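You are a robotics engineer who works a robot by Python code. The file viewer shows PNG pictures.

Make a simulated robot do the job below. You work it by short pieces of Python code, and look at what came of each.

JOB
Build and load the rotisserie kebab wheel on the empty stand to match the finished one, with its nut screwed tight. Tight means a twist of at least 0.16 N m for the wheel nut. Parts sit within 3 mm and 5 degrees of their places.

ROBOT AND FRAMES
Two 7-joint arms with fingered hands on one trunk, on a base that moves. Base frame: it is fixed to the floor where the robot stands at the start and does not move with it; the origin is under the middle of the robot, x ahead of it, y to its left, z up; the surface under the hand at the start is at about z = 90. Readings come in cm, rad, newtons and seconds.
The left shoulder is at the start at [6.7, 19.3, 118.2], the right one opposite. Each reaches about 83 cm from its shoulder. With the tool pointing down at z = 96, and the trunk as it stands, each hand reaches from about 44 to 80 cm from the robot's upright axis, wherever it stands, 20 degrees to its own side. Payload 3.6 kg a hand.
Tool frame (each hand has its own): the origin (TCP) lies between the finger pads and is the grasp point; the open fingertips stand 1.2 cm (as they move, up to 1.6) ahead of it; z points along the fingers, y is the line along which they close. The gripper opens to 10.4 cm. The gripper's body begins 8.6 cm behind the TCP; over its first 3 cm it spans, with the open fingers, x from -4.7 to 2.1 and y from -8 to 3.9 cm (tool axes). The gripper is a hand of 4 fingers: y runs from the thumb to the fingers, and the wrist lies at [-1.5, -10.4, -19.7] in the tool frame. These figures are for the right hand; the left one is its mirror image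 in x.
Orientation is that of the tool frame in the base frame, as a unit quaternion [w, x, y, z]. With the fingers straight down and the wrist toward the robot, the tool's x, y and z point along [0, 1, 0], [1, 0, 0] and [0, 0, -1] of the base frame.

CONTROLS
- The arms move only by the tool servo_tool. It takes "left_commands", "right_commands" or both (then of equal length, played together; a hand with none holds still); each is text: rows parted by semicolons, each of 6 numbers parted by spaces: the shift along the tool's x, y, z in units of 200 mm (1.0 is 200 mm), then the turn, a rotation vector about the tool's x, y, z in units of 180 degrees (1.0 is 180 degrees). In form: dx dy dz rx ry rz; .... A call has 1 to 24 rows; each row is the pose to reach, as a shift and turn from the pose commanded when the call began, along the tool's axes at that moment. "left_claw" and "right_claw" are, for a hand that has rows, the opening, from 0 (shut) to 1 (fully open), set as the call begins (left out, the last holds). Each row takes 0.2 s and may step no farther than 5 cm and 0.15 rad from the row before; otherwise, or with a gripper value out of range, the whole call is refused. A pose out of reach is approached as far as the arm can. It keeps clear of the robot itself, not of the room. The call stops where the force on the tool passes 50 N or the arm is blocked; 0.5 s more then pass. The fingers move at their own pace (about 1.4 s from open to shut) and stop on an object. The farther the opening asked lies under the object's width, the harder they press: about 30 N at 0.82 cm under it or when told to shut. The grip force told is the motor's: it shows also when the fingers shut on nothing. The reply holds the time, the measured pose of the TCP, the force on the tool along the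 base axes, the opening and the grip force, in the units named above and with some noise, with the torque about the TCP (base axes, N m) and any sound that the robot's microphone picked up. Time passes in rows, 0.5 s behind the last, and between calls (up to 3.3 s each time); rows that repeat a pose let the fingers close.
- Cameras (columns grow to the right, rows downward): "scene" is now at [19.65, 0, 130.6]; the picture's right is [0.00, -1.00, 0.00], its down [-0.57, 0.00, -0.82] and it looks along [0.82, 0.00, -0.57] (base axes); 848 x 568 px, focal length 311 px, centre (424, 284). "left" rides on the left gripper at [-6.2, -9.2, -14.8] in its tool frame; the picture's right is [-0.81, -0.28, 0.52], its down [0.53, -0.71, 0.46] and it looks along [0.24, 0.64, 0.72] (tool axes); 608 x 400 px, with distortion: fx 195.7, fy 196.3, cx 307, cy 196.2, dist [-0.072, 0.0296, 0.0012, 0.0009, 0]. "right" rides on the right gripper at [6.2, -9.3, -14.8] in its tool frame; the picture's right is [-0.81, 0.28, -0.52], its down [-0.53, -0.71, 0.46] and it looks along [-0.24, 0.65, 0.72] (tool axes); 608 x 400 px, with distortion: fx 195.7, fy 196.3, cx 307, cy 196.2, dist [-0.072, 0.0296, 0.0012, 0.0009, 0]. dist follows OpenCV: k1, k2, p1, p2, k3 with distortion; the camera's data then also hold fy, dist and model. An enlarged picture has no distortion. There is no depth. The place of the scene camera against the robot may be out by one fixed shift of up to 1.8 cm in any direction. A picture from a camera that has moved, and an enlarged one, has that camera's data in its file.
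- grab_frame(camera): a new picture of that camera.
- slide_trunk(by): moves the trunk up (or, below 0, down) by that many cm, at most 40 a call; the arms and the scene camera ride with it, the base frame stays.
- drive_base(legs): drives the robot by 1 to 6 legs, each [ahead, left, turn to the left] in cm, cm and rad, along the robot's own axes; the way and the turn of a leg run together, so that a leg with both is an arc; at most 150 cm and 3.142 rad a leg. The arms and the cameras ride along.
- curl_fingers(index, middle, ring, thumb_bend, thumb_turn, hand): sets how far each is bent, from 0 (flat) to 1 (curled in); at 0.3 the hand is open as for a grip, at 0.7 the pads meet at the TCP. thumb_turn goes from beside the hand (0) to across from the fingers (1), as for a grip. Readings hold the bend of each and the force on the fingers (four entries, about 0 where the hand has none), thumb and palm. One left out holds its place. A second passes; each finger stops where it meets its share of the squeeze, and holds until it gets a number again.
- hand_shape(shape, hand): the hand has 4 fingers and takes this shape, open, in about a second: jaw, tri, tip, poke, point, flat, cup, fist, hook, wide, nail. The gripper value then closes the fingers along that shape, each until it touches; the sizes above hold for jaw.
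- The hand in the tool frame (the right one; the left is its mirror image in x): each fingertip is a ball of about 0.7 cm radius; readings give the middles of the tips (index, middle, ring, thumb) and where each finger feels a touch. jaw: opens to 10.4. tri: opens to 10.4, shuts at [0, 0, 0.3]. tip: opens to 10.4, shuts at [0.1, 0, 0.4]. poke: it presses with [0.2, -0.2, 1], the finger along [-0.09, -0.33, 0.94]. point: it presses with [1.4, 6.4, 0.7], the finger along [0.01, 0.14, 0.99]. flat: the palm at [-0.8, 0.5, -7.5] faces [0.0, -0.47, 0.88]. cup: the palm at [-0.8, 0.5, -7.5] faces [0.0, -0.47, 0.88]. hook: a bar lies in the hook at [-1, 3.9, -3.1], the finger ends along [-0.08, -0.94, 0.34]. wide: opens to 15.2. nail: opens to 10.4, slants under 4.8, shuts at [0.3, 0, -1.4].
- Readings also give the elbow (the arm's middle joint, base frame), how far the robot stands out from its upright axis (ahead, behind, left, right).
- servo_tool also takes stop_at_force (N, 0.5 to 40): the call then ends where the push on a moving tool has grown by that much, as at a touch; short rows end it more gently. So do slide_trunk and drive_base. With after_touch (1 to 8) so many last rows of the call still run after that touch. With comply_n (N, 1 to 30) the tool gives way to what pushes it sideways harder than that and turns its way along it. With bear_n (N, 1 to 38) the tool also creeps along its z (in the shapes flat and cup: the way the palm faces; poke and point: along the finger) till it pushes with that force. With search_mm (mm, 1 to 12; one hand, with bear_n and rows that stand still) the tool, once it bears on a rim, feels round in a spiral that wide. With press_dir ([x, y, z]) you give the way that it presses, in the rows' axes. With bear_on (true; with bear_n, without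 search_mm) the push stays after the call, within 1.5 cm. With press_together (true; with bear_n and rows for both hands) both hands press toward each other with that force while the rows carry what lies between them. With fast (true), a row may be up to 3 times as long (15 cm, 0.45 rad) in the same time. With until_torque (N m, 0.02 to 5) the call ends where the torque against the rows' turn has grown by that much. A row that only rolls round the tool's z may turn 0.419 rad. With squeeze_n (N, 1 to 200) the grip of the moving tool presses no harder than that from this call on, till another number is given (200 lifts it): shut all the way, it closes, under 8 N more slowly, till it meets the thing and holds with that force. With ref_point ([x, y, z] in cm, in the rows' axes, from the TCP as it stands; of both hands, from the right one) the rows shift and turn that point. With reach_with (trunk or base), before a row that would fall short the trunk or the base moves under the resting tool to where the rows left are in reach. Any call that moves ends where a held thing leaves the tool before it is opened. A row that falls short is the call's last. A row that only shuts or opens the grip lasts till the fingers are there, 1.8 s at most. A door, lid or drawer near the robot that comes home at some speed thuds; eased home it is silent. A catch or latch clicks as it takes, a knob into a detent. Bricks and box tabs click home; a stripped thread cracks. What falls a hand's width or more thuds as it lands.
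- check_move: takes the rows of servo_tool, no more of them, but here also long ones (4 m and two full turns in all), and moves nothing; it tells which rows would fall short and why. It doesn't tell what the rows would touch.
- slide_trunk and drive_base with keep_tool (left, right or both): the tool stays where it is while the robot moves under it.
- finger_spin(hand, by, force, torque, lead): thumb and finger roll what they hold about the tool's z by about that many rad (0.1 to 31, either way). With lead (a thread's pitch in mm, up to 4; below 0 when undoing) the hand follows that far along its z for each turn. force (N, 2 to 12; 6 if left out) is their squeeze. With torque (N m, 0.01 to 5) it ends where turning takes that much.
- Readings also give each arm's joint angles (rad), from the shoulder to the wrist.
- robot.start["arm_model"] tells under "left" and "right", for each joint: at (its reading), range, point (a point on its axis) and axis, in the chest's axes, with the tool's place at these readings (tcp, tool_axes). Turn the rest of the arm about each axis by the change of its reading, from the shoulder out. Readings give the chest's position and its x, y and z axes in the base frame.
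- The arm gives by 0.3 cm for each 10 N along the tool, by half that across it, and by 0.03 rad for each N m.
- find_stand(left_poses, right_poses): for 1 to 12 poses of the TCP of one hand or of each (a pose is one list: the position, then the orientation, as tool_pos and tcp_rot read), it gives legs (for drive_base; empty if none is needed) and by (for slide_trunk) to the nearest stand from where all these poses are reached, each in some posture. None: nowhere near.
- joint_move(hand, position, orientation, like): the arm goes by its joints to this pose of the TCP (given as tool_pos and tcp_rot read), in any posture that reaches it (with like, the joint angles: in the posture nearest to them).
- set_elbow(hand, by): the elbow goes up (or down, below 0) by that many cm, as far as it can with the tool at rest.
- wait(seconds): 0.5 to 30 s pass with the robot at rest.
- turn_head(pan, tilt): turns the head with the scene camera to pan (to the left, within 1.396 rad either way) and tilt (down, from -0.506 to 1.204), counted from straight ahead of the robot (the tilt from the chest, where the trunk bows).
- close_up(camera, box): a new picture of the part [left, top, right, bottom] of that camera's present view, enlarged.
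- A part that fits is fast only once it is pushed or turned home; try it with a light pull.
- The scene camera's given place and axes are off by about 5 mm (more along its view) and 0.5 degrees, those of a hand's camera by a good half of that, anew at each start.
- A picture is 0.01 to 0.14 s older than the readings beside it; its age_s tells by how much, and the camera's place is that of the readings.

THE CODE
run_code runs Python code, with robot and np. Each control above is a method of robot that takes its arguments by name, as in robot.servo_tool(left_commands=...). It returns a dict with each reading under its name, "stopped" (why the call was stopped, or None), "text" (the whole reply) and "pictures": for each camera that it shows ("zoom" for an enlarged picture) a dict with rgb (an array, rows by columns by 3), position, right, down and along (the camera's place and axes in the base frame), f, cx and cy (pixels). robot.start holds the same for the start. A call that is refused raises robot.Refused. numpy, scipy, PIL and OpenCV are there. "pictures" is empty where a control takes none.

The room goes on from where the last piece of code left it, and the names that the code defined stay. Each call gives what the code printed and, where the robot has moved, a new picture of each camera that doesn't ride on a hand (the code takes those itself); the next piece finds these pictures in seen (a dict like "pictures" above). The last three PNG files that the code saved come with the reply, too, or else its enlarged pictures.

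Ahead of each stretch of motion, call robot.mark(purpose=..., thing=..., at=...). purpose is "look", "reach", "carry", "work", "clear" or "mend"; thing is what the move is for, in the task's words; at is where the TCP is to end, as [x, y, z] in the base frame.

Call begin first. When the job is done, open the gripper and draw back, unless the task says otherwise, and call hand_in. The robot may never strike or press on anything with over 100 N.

Request:
begin()

```text
The code runs in /workdir/runs/start0.
t: 0.0
left_tool_pos: [36.08, 45.74, 113.27]
left_tcp_rot: [0.0, 0.707, 0.707, 0.0]
left_ft_force: [0.1, 0.2, 0.5]
left_moment: [-0.01, 0.02, -0.01]
left_width: 10.35
left_grip_force: 0.1
left_shape: jaw
left_bend: [0.3, 0.3, 0.3, 0.3, 0.97]
left_finger forces: [0.1, 0.0, 0.0, 0.1, 0.0, 0.0]
left_fingertips: [[-0.6, 5.83, 0.34], [1.12, 5.95, 0.33], [2.81, 5.96, 0.0], [-0.02, -5.86, 0.21]]
left_joint angles: [0.271, 1.269, 1.03, 2.025, 1.459, -1.799, 0.195]
left_elbow: [6.94, 49.86, 111.05]
right_tool_pos: [35.43, 1.74, 114.35]
right_tcp_rot: [0.0, 0.708, 0.706, 0.0]
right_ft_force: [0.6, 0.3, 0.6]
right_moment: [-0.02, 0.01, 0.03]
right_width: 10.33
right_grip_force: 0.1
right_shape: jaw
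right_bend: [0.3, 0.3, 0.3, 0.3, 0.97]
right_finger forces: [0.0, 0.0, 0.0, 0.0, 0.0, 0.0]
right_fingertips: [[0.67, 5.84, 0.32], [-1.13, 5.89, 0.33], [-2.83, 5.9, -0.05], [0.01, -5.85, 0.18]]
right_joint angles: [2.334, 0.302, -1.194, 2.253, -1.681, 1.986, -1.278]
right_elbow: [35.74, -26.19, 127.98]
trunk travel left (down, up): [-41.4, 12.2]
robot x, y, heading: [-0.1, -0.06, -0.001]
stands out: [43.6, 26.0, 56.7, 33.1]
chest position: [4.98, 0.07, 119.07]
chest axes: [[0.8908, 0.0, -0.4544], [0.0, 1.0, 0.0], [0.4544, 0.0, 0.8908]]
head pan, tilt: [0.0, 0.606]
at 0 s; pictures: scene
```

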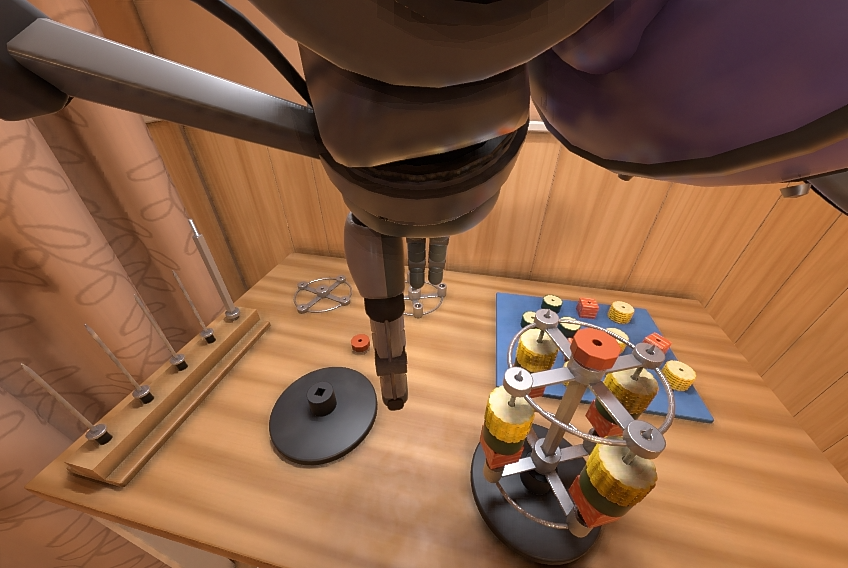

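```python
from PIL import Image
import json
print(robot.start.keys())
print(robot.start['text'] if 'text' in robot.start else '')
print(json.dumps(robot.start['arm_model'], default=lambda o: np.array(o).tolist()))
def save(p, name):
    Image.fromarray(np.asarray(p['rgb']).astype(np.uint8)).save(name)
r = robot.close_up(camera='scene', box=[440,290,720,568])
print(r['pictures'].keys()); z1=r['pictures']['zoom']; print({k:(v if k!='rgb' else v.shape) for k,v in z1.items()})
save(z1,'z1.png')
r = robot.close_up(camera='scene', box=[0,200,300,500]); z2=r['pictures']['zoom']; save(z2,'z2.png')
r = robot.close_up(camera='scene', box=[250,260,470,480]); z3=r['pictures']['zoom']; save(z3,'z3.png')
print({k:(v if k!='rgb' else v.shape) for k,v in robot.start['pictures']['scene'].items()})
```

```text
dict_keys(['stopped', 'text', 't', 'left_tool_pos', 'left_tcp_rot', 'left_ft_force', 'left_moment', 'left_width', 'left_grip_force', 'left_shape', 'left_bend', 'left_finger forces', 'left_fingertips', 'left_joint angles', 'left_elbow', 'right_tool_pos', 'right_tcp_rot', 'right_ft_force', 'right_moment', 'right_width', 'right_grip_force', 'right_shape', 'right_bend', 'right_finger forces', 'right_fingertips', 'right_joint angles', 'right_elbow', 'trunk travel left (down, up)', 'robot x, y, heading', 'stands out', 'chest position', 'chest axes', 'head pan, tilt', 'pictures', 'arm_model'])
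t: 0.0
left_tool_pos: [36.08, 45.74, 113.27]
left_tcp_rot: [0.0, 0.707, 0.707, 0.0]
left_ft_force: [0.1, 0.2, 0.5]
left_moment: [-0.01, 0.02, -0.01]
left_width: 10.35
left_grip_force: 0.1
left_shape: jaw
left_bend: [0.3, 0.3, 0.3, 0.3, 0.97]
left_finger forces: [0.1, 0.0, 0.0, 0.1, 0.0, 0.0]
left_fingertips: [[-0.6, 5.83, 0.34], [1.12, 5.95, 0.33], [2.81, 5.96, 0.0], [-0.02, -5.86, 0.21]]
left_joint angles: [0.271, 1.269, 1.03, 2.025, 1.459, -1.799, 0.195]
left_elbow: [6.94, 49.86, 111.05]
right_tool_pos: [35.43, 1.74, 114.35]
right_tcp_rot: [0.0, 0.708, 0.706, 0.0]
right_ft_force: [0.6, 0.3, 0.6]
right_moment: [-0.02, 0.01, 0.03]
right_width: 10.33
right_grip_force: 0.1
right_shape: jaw
right_bend: [0.3, 0.3, 0.3, 0.3, 0.97]
right_finger forces: [0.0, 0.0, 0.0, 0.0, 0.0, 0.0]
right_fingertips: [[0.67, 5.84, 0.32], [-1.13, 5.89, 0.33], [-2.83, 5.9, -0.05], [0.01, -5.85, 0.18]]
right_joint angles: [2.334, 0.302, -1.194, 2.253, -1.681, 1.986, -1.278]
right_elbow: [35.74, -26.19, 127.98]
trunk travel left (down, up): [-41.4, 12.2]
robot x, y, heading: [-0.1, -0.06, -0.001]
stands out: [43.6, 26.0, 56.7, 33.1]
chest position: [4.98, 0.07, 119.07]
chest axes: [[0.8908, 0.0, -0.4544], [0.0, 1.0, 0.0], [0.4544, 0.0, 0.8908]]
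head pan, tilt: [0.0, 0.606]
{"left": {"at": [0.27088, 1.26833, 1.03027, 2.02423, 1.45927, -1.80031, 0.19478], "range": [[-1.15192, 2.96706], [-0.40143, 2.56563], [-2.56563, 2.56563], [0.03491, 2.51327], [-2.86234, 2.86234], [-2.00713, 2.00713], [-3.00197, 3.00197]], "point": [[2.0, 12.46, 0.0], [2.0, 19.26, 0.0], [2.75, 28.2, -2.69], [5.29, 49.79, -6.25], [7.83, 50.88, 3.01], [12.02, 47.19, 21.78], [16.96, 47.19, 19.37]], "axis": [[0.0, -1.0, 0.0], [0.9635, 0.0, 0.2677], [-0.0797, -0.9546, 0.2869], [0.9576, -0.1533, -0.2439], [-0.2139, 0.1886, -0.9585], [-0.0852, -0.9811, -0.174], [-0.899, 0.0004, 0.438]], "slides": [false, false, false, false, false, false, false], "tcp": [30.28, 45.68, 8.96], "tool_axes": [[0.0005, 1.0, 0.0001], [0.8908, -0.0004, 0.4544], [0.4544, -0.0001, -0.8908]]}, "right": {"at": [2.33351, 0.30264, -1.19346, 2.25409, -1.67988, 1.98618, -1.27688], "range": [[-1.15192, 2.96706], [-0.40143, 2.56563], [-2.56563, 2.56563], [0.03491, 2.51327], [-2.86234, 2.86234], [-2.00713, 2.00713], [-3.00197, 3.00197]], "point": [[2.0, -12.46, 0.0], [2.0, -19.26, 0.0], [8.46, -22.05, 6.17], [23.37, -25.97, 21.91], [20.43, -16.93, 23.68], [11.07, 0.23, 22.48], [16.02, 0.22, 20.07]], "axis": [[0.0, -1.0, 0.0], [0.6909, 0.0, -0.7229], [0.6901, -0.298, 0.6595], [-0.7217, -0.3518, 0.5962], [-0.4778, 0.8763, -0.0614], [-0.4193, -0.2889, -0.8606], [0.8991, -0.0009, -0.4378]], "slides": [false, false, false, false, false, false, false], "tcp": [29.34, 1.71, 9.66], "tool_axes": [[0.0011, 1.0, 0.0003], [0.8907, -0.0011, 0.4546], [0.4546, -0.0002, -0.8907]]}}
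dict_keys(['zoom'])
{'position': array([ 19.65,   0.  , 130.6 ]), 'right': array([ 0., -1.,  0.]), 'down': array([-0.5696,  0.    , -0.8219]), 'along': array([ 0.8219,  0.    , -0.5696]), 'f': 634.7, 'cx': 105.3, 'cy': -12.3, 'age_s': 0.042, 'rgb': (568, 848, 3)}
{'position': array([ 19.65,   0.  , 130.6 ]), 'right': array([ 0., -1.,  0.]), 'down': array([-0.5696,  0.    , -0.8219]), 'along': array([ 0.8219,  0.    , -0.5696]), 'f': 310.7, 'cx': 424.0, 'cy': 284.0, 'age_s': 0.042, 'rgb': (568, 848, 3)}
at 0 s; pictures: z1.png, z2.png, z3.png
```

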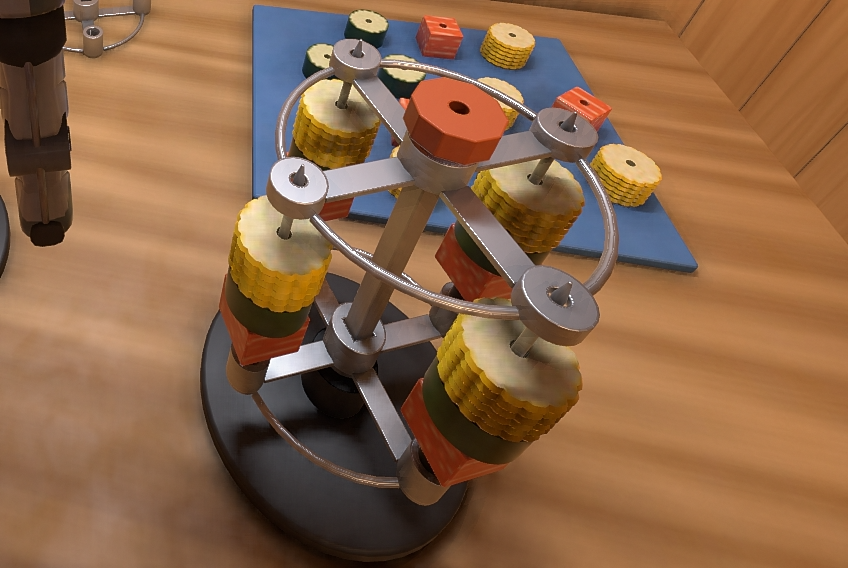

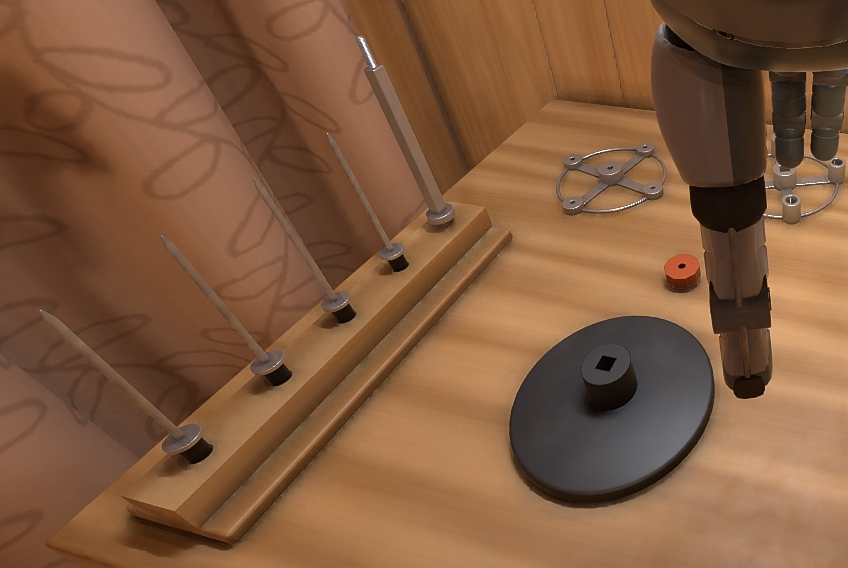

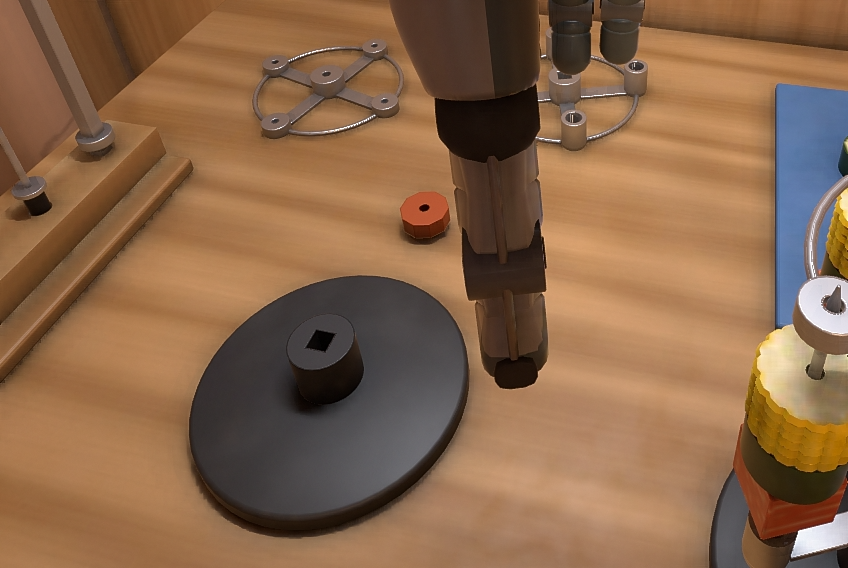

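```python
def show(p): print({k:(np.round(v,4).tolist() if k not in('rgb','model') else '') for k,v in p.items()})
r=robot.grab_frame(camera='left'); L0=r['pictures']['left']; show(L0); 
r=robot.grab_frame(camera='right'); R0=r['pictures']['right']; show(R0)
def save2(p,name,s=2):
    im=Image.fromarray(np.asarray(p['rgb']).astype(np.uint8)); im.resize((im.width*s,im.height*s),Image.LANCZOS).save(name)
save2(L0,'l.png'); save2(R0,'r.png')
r = robot.close_up(camera='scene', box=[490,280,710,430]); save(r['pictures']['zoom'],'z1.png')
```

```text
{'position': [26.65, 39.36, 128.32], 'right': [-0.2759, -0.8105, -0.5167], 'down': [-0.7131, 0.533, -0.4554], 'along': [0.6445, 0.2428, -0.725], 'f': 195.7, 'cx': 307.0, 'cy': 196.2, 'fy': 196.3, 'dist': [-0.072, 0.0296, 0.0012, 0.0009, 0.0], 'model': '', 'age_s': 0.039, 'rgb': ''}
{'position': [26.29, 8.04, 129.23], 'right': [0.2737, -0.8115, 0.5164], 'down': [-0.7148, -0.5308, -0.4553], 'along': [0.6436, -0.2445, -0.7253], 'f': 195.7, 'cx': 307.0, 'cy': 196.2, 'fy': 196.3, 'dist': [-0.072, 0.0296, 0.0012, 0.0009, 0.0], 'model': '', 'age_s': 0.036, 'rgb': ''}
at 0 s; pictures: l.png, r.png, z1.png
```

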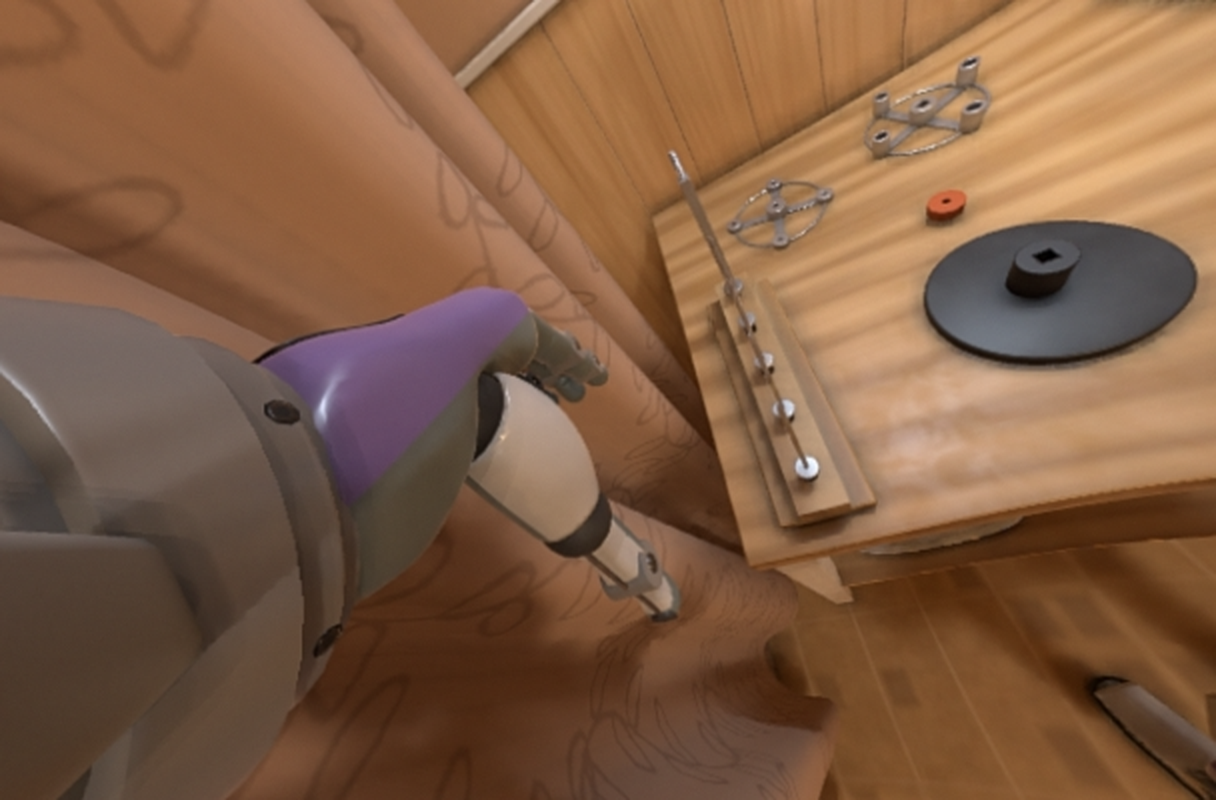

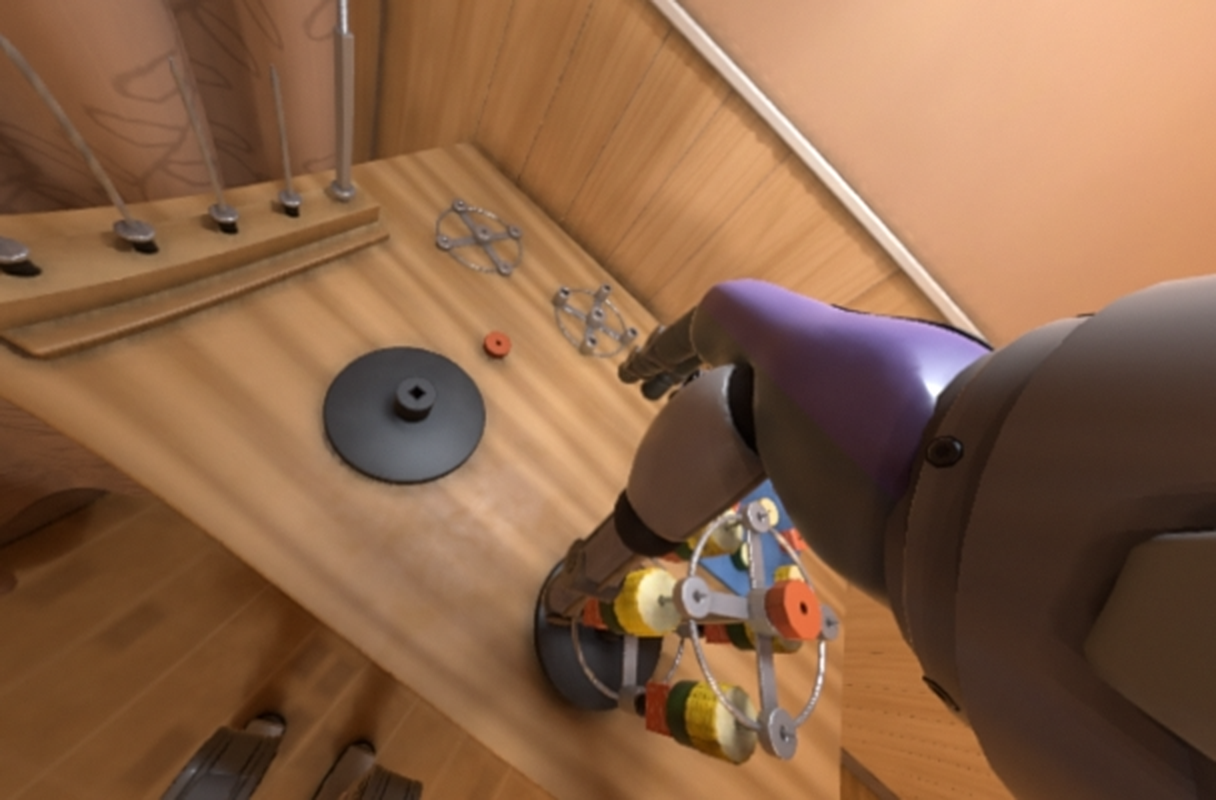

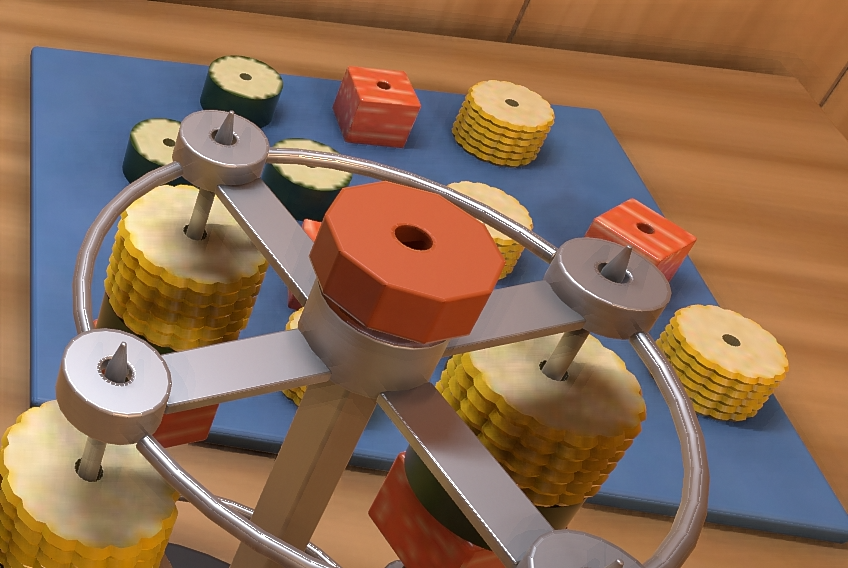

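```python
import cv2
from scipy.spatial.transform import Rotation as Rot
from scipy.optimize import least_squares
from PIL import ImageDraw
np.set_printoptions(precision=3, suppress=True, linewidth=160)
PIC={}
def zoom(cam,box,name):
    r=robot.close_up(camera=cam,box=[int(b) for b in box]); p=dict(r['pictures']['zoom']); p['cam']=cam; p['state']={k:v for k,v in r.items() if k not in('pictures','text')}
    PIC[name]=p; save(p,name+'.png'); return p
def grab(cam,name,s=2):
    r=robot.grab_frame(camera=cam); p=dict(r['pictures'][cam]); p['cam']=cam; p['state']={k:v for k,v in r.items() if k not in('pictures','text')}
    PIC[name]=p; save2(p,name+'.png',s); return p
def ray(p,u,v):
    if 'dist' in p and p['dist'] is not None:
        K=np.array([[p['f'],0,p['cx']],[0,p['fy'],p['cy']],[0,0,1]])
        x,y=cv2.undistortPoints(np.array([[[u,v]]],float),K,np.array(p['dist'],float))[0,0]
    else:
        x=(u-p['cx'])/p['f']; y=(v-p['cy'])/p.get('fy',p['f'])
    d=np.array(p['along'])+x*np.array(p['right'])+y*np.array(p['down'])
    return np.array(p['position'],float), d/np.linalg.norm(d)
def proj(p,X):
    X=np.atleast_2d(X)-np.array(p['position'])
    c=np.stack([X@np.array(p['right']),X@np.array(p['down']),X@np.array(p['along'])],1)
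    if 'dist' in p and p['dist'] is not None:
        K=np.array([[p['f'],0,p['cx']],[0,p['fy'],p['cy']],[0,0,1]])
        return cv2.projectPoints(c,np.zeros(3),np.zeros(3),K,np.array(p['dist'],float))[0][:,0]
    return np.stack([p['cx']+p['f']*c[:,0]/c[:,2],p['cy']+p.get('fy',p['f'])*c[:,1]/c[:,2]],1)
def onz(p,u,v,z):
    o,d=ray(p,u,v); return o+d*(z-o[2])/d[2]
def tri(obs):
    A=np.zeros((3,3));b=np.zeros(3);rs=[]
    for p,u,v in obs:
        o,d=ray(PIC[p] if isinstance(p,str) else p,u,v); M=np.eye(3)-np.outer(d,d);A+=M;b+=M@o;rs.append((o,M))
    X=np.linalg.solve(A,b); return X,np.array([np.linalg.norm(M@(X-o)) for o,M in rs])
p=zoom('right',[150,80,330,250],'R1'); show({k:v for k,v in p.items() if k not in('cam','state')}); print(p['state'].keys())
p=zoom('left',[330,20,608,200],'L1')
p=zoom('right',[260,230,440,390],'R2')
```

```text
{'position': [26.29, 8.04, 129.23], 'right': [0.2737, -0.8115, 0.5164], 'down': [-0.7148, -0.5308, -0.4553], 'along': [0.6436, -0.2445, -0.7253], 'f': 437.8, 'cx': 462.1, 'cy': 272.3, 'age_s': 0.036, 'rgb': ''}
dict_keys(['stopped', '2.24 times; it has an f, cx and cy of its own'])
at 0 s; pictures: R1.png, L1.png, R2.png
```

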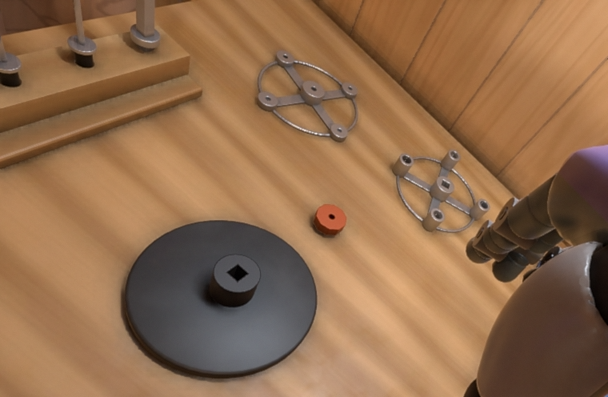

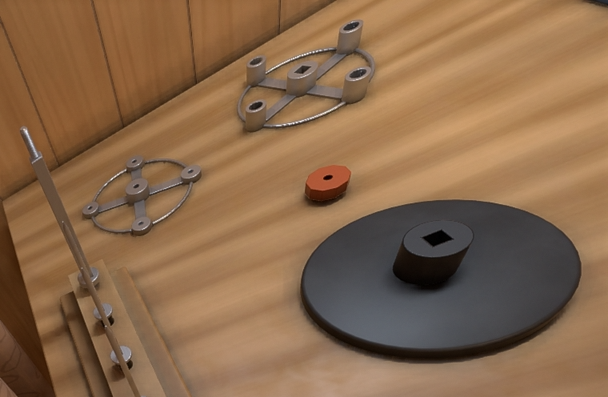

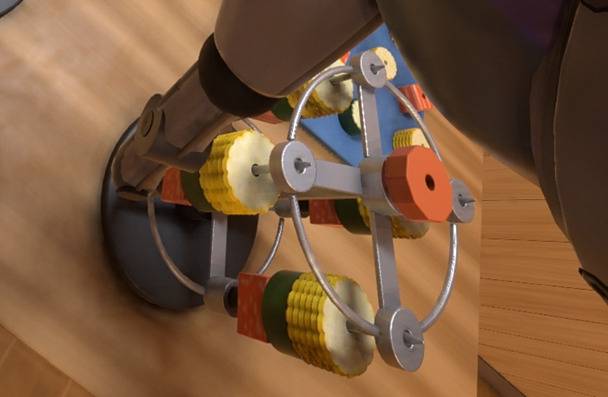

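```python
PIC['S0']=dict(robot.start['pictures']['scene']); PIC['Z2']=z2; PIC['Z3']=z3; PIC['Z1']=z1; PIC['L0']=L0; PIC['R0']=R0
print('socket',tri([('Z3',320.5,340.5),('R1',237.5,272.5),('L1',437.5,238)]))
print('nut',tri([('Z3',424.5,208),('R1',331.5,216.5),('L1',327.5,177.5)]))
print('topw',tri([('Z3',326.5,75),('R1',313,90),('L1',136.5,186)]))
print('botw',tri([('R1',445,185),('L1',303,69.5)]))
print('spindle tip',tri([('Z2',360,38),('L1',24,128)]))
print('model nut',tri([('Z1',458.5,108),('R2',430.5,182.5)]))
print('model tips',tri([('Z1',301,163),('R2',311,163)]),tri([('Z1',570,283),('R2',423,342)]),tri([('Z1',576,113),('R2',473,202)]),tri([('Z1',361,40),('R2',386,67)]))
print('sk tips',tri([('Z2',161,235),('R0',0,18)]),tri([('Z2',254,177),('R0',85,28)]),tri([('Z2',327,132),('R0',137,33)]))
for n,uv in dict(a=(183,437),b=(267,362),c=(336,301),d=(391,251),e=(439,211)).items(): print(n,onz(z2,*uv,95))
for uv in [(25,487),(293,252),(699,300)]: print(onz(PIC['S0'],*uv,90))
for uv in [(497,293),(640,305),(713,421)]: print(onz(PIC['S0'],*uv,91))
for uv in [(551,299),(588,302),(621,306),(529,316),(568,321),(657,340),(680,370),(615,333)]: print(onz(PIC['S0'],*uv,93))
```

```text
socket (array([43.962, 13.802, 95.503]), array([1.093, 0.503, 0.596]))
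nut (array([56.059, 10.868, 92.624]), array([1.097, 0.529, 0.571]))
topw (array([70.898, 21.125, 92.547]), array([1.072, 0.582, 0.492]))
botw (array([69.665,  2.06 , 92.644]), array([0.026, 0.026]))
spindle tip (array([ 59.918,  32.548, 112.707]), array([0.662, 0.662]))
model nut (array([ 34.086, -11.23 , 115.183]), array([0.594, 0.594]))
model tips (array([ 33.063,  -6.052, 113.637]), array([0.671, 0.671])) (array([ 28.871, -12.265, 113.796]), array([0.648, 0.648])) (array([ 35.039, -16.131, 113.874]), array([0.675, 0.675])) (array([ 39.338, -10.142, 113.697]), array([0.606, 0.606]))
sk tips (array([ 38.757,  28.362, 113.28 ]), array([0.313, 0.313])) (array([ 43.185,  27.988, 113.058]), array([0.463, 0.463])) (array([ 47.674,  27.436, 112.764]), array([0.512, 0.512]))
a [40.187 39.155 95.   ]
b [45.74  38.006 95.   ]
c [51.374 36.786 95.   ]
d [57.017 35.699 95.   ]
e [62.416 34.283 95.   ]
[36.151 47.116 90.   ]
[93.371 35.299 90.   ]
[ 72.235 -58.724  90.   ]
[ 73.397 -15.679  91.   ]
[ 69.274 -44.037  91.   ]
[ 43.9   -39.521  91.   ]
[ 68.674 -25.225  93.   ]
[ 67.709 -32.155  93.   ]
[ 66.46  -37.975  93.   ]
[ 63.513 -19.422  93.   ]
[ 62.128 -26.108  93.   ]
[ 57.329 -39.286  93.   ]
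[ 50.983 -38.866  93.   ]
[ 59.016 -33.057  93.   ]
at 0 s; pictures: none, as the robot has not moved
```

```python
def zoomat(cam,uv,name,k=6.0):
    W,H=(848,568) if cam=='scene' else (608,400)
    w,h=W/k,H/k
    l=min(max(uv[0]-w/2,0),W-w); t=min(max(uv[1]-h/2,0),H-h)
    return zoom(cam,[round(l),round(t),round(l+w),round(t+h)],name)
p=zoomat('scene',(322,400),'S_sock'); print(p['f'],p['cx'],p['cy'],p['rgb'].shape)
p=zoomat('scene',(215,270),'S_spin',4.5); print(p['f'],p['cx'],p['cy'],p['rgb'].shape)
p=zoomat('scene',(85,400),'S_sk',4.5); print(p['f'],p['cx'],p['cy'],p['rgb'].shape)
```

```text
1855.2 1033.1 -408.7 (568, 848, 3)
1400.4 1366.2 347.1 (568, 848, 3)
1400.4 1911.4 -238.9 (568, 848, 3)
at 0 s; pictures: S_sock.png, S_spin.png, S_sk.png
```

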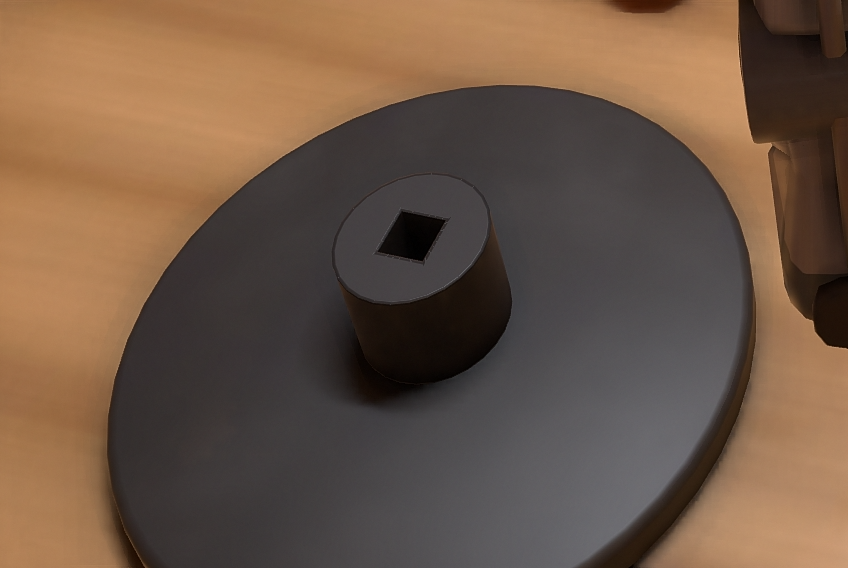

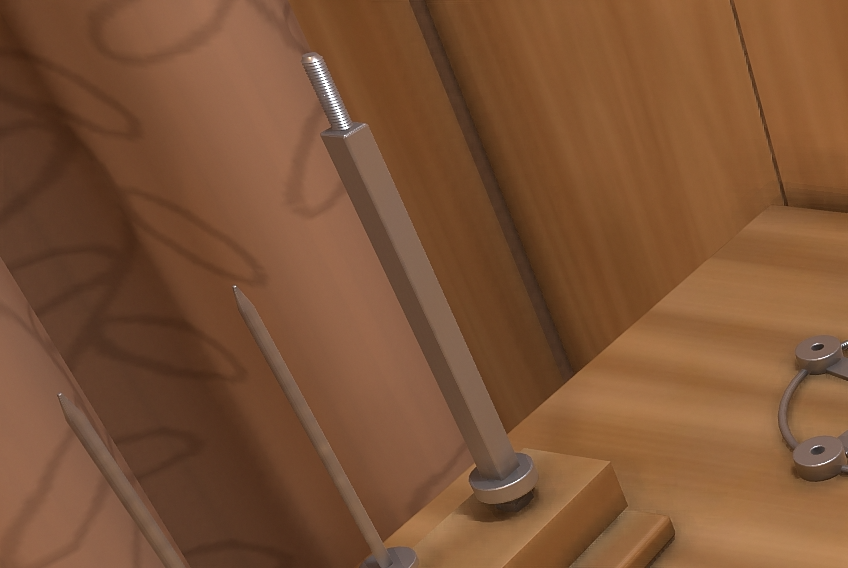

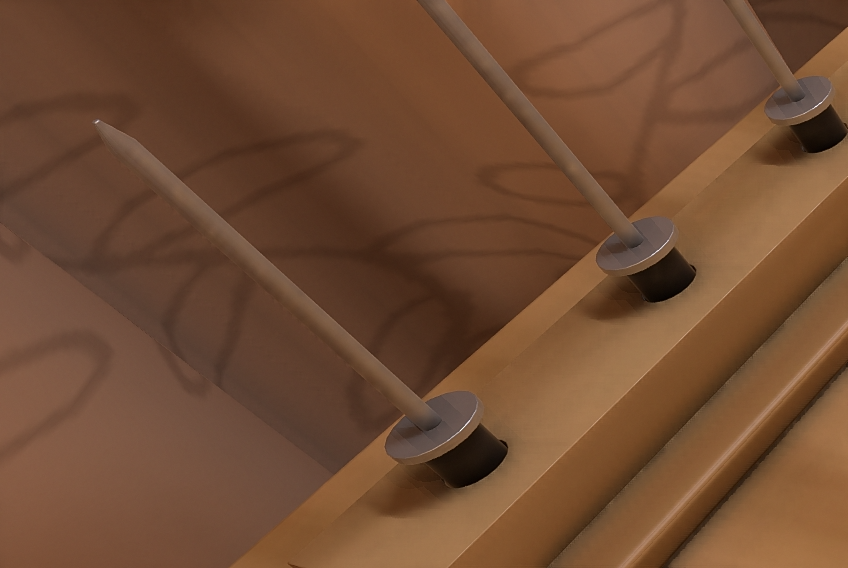

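```python
p=zoomat('right',(208,200),'R_sock'); 
p=zoomat('right',(255,135),'R_wh',4);
p=zoom('right',[60,0,230,125],'R_rack');
for n in ['R_sock','R_wh','R_rack']: save2(PIC[n],n+'.png',2)
```

```text
at 0 s; pictures: R_sock.png, R_wh.png, R_rack.png
```

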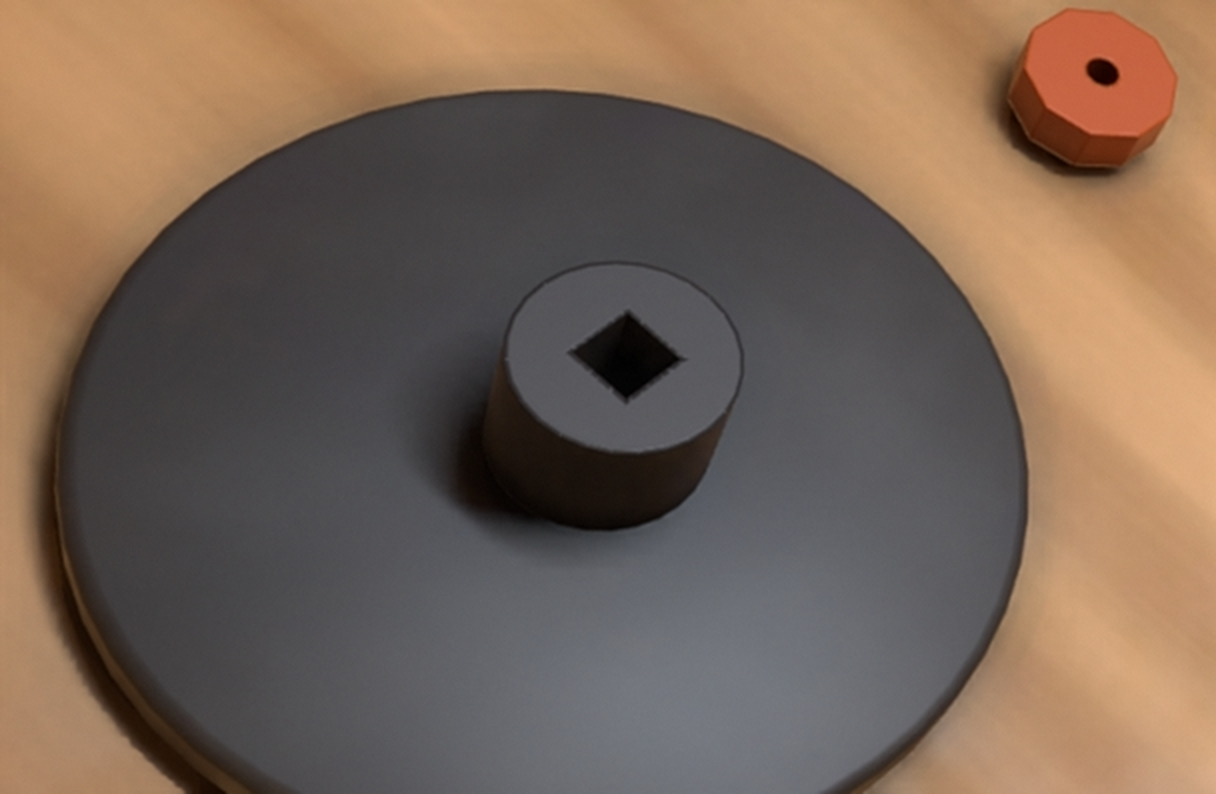

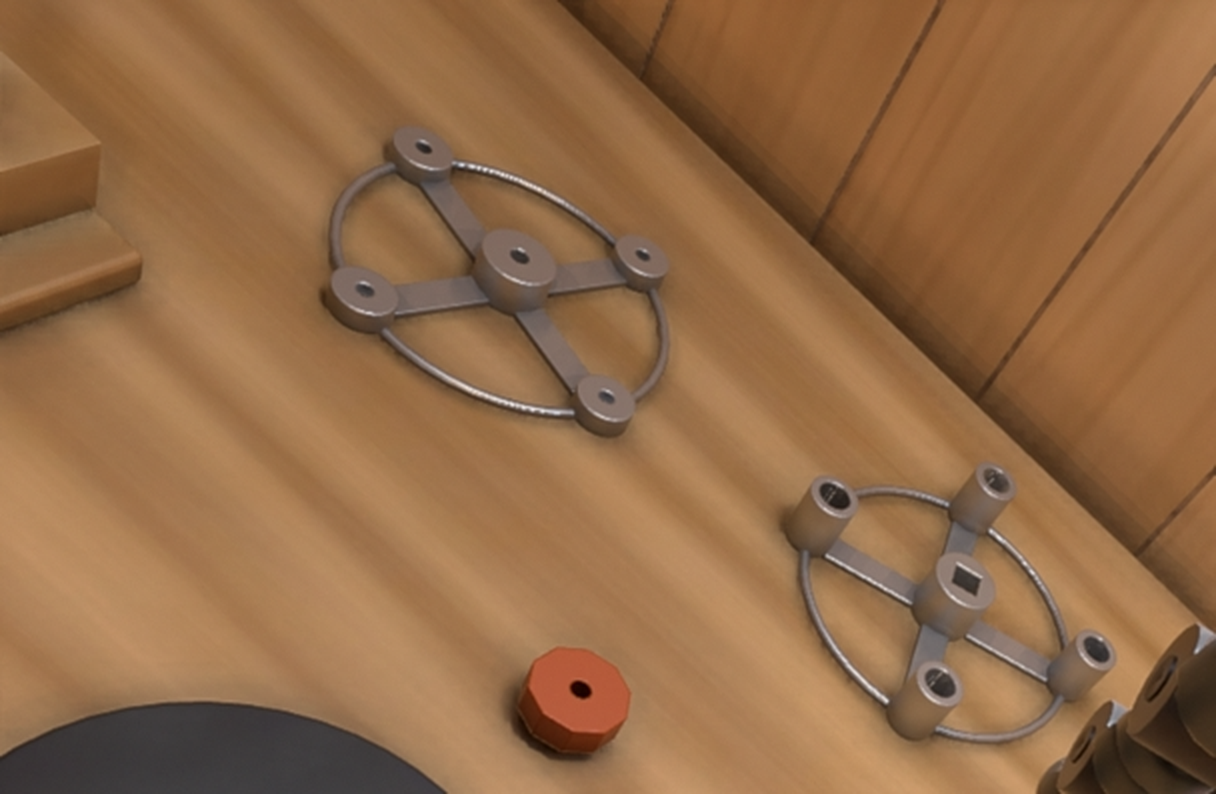

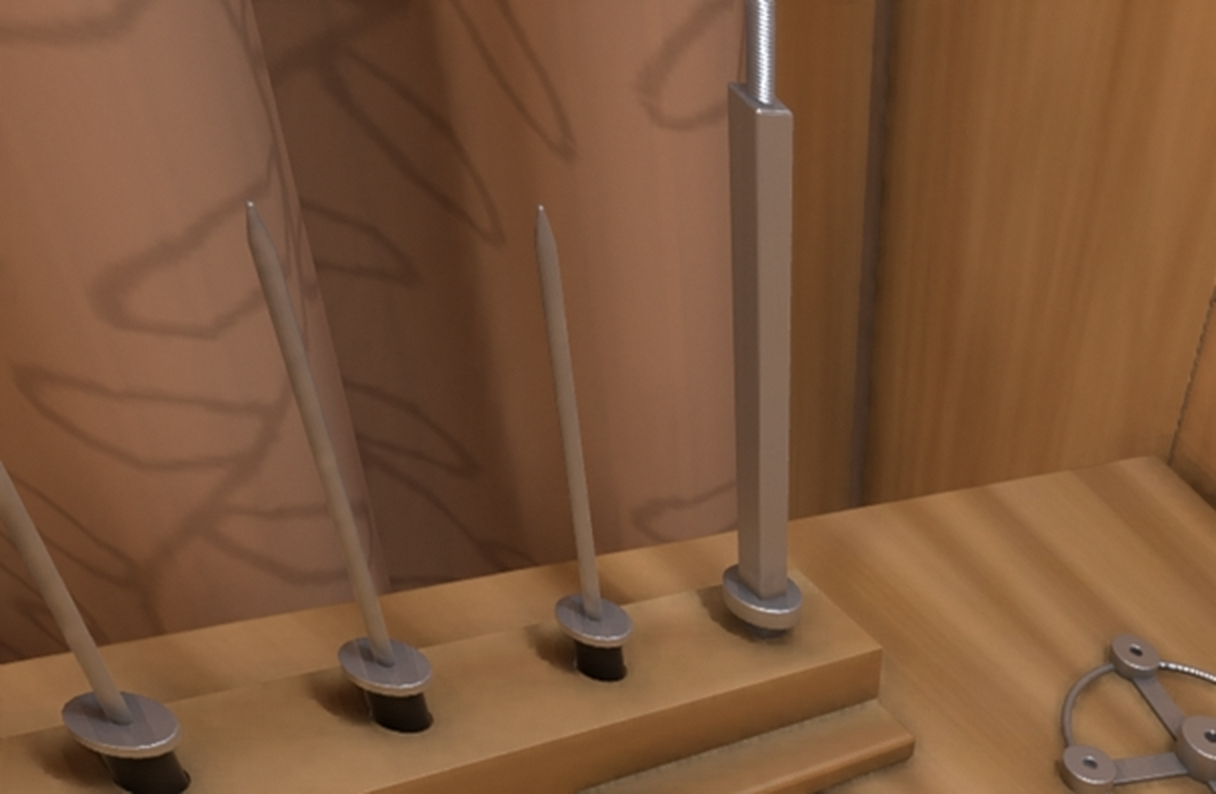

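```python
p=zoomat('left',(505,125),'L_sock',5); 
p=zoomat('left',(430,75),'L_wh',4);
p=zoom('left',[310,65,440,255],'L_rack');
for n in ['L_sock','L_wh','L_rack']: save2(PIC[n],n+'.png',2)
```

```text
at 0 s; pictures: L_sock.png, L_wh.png, L_rack.png
```

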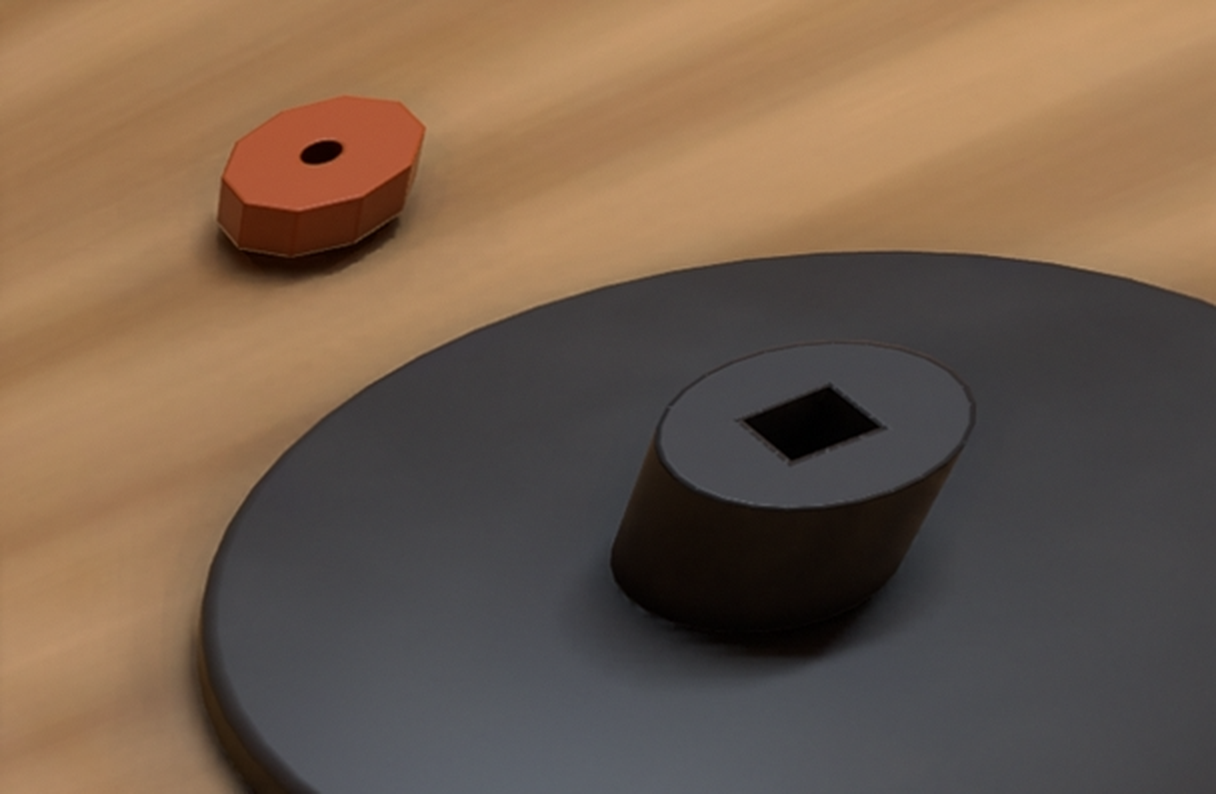

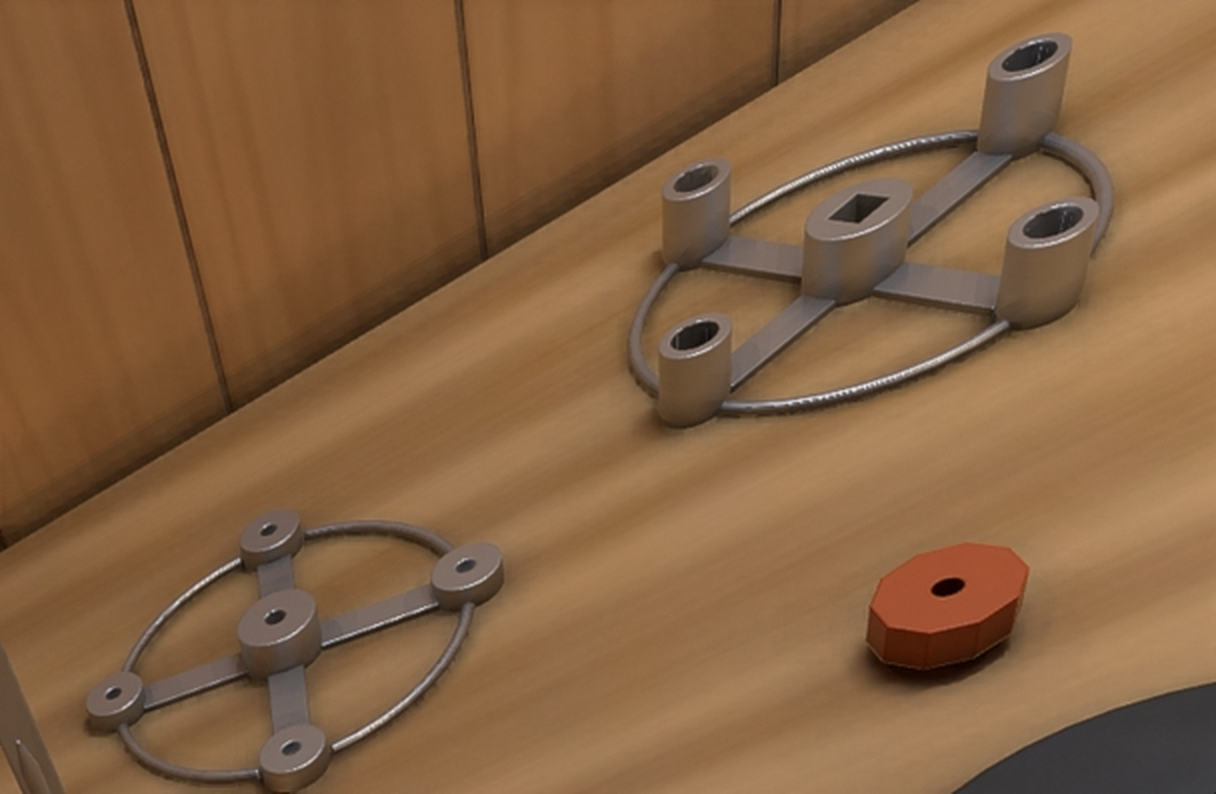

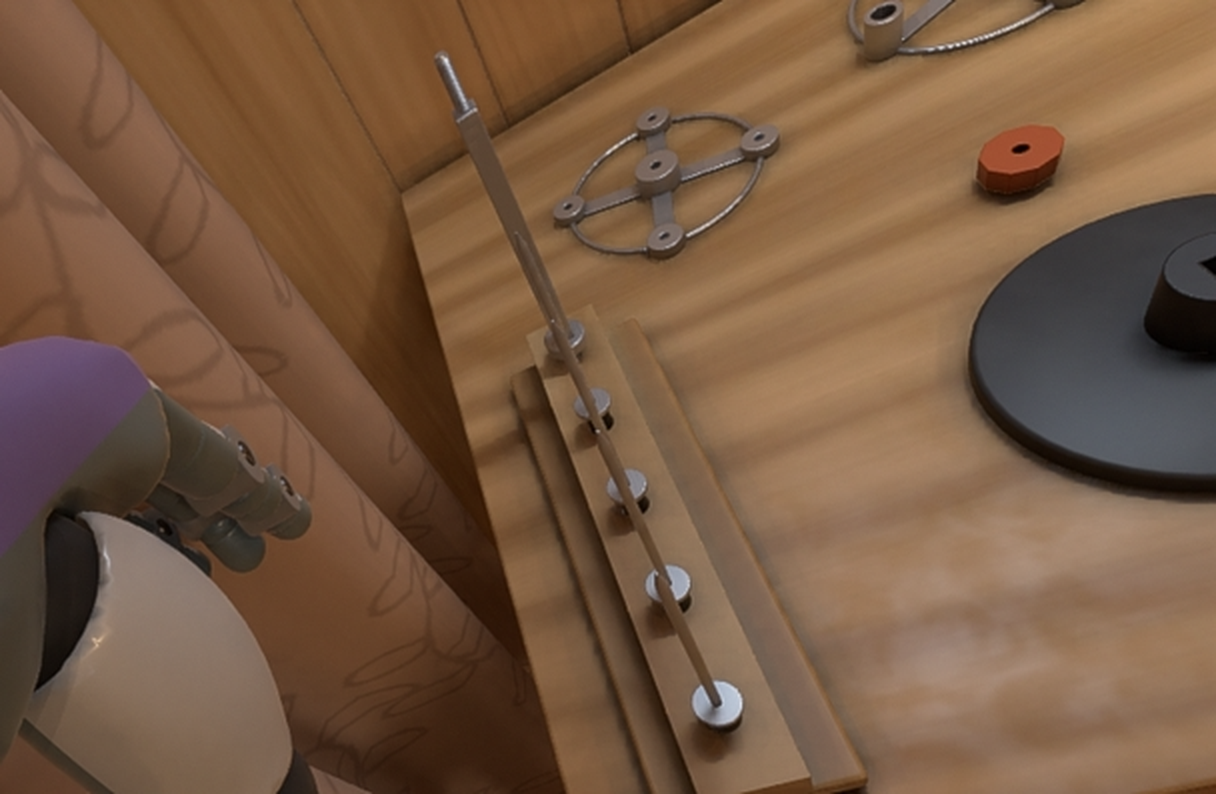

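```python
p=zoomat('scene',(345,315),'S_tw',5.5)
p=zoomat('scene',(430,290),'S_bw',6)
p=zoomat('scene',(535,450),'S_mod',3.6)
```

```text
at 0 s; pictures: S_tw.png, S_bw.png, S_mod.png
```

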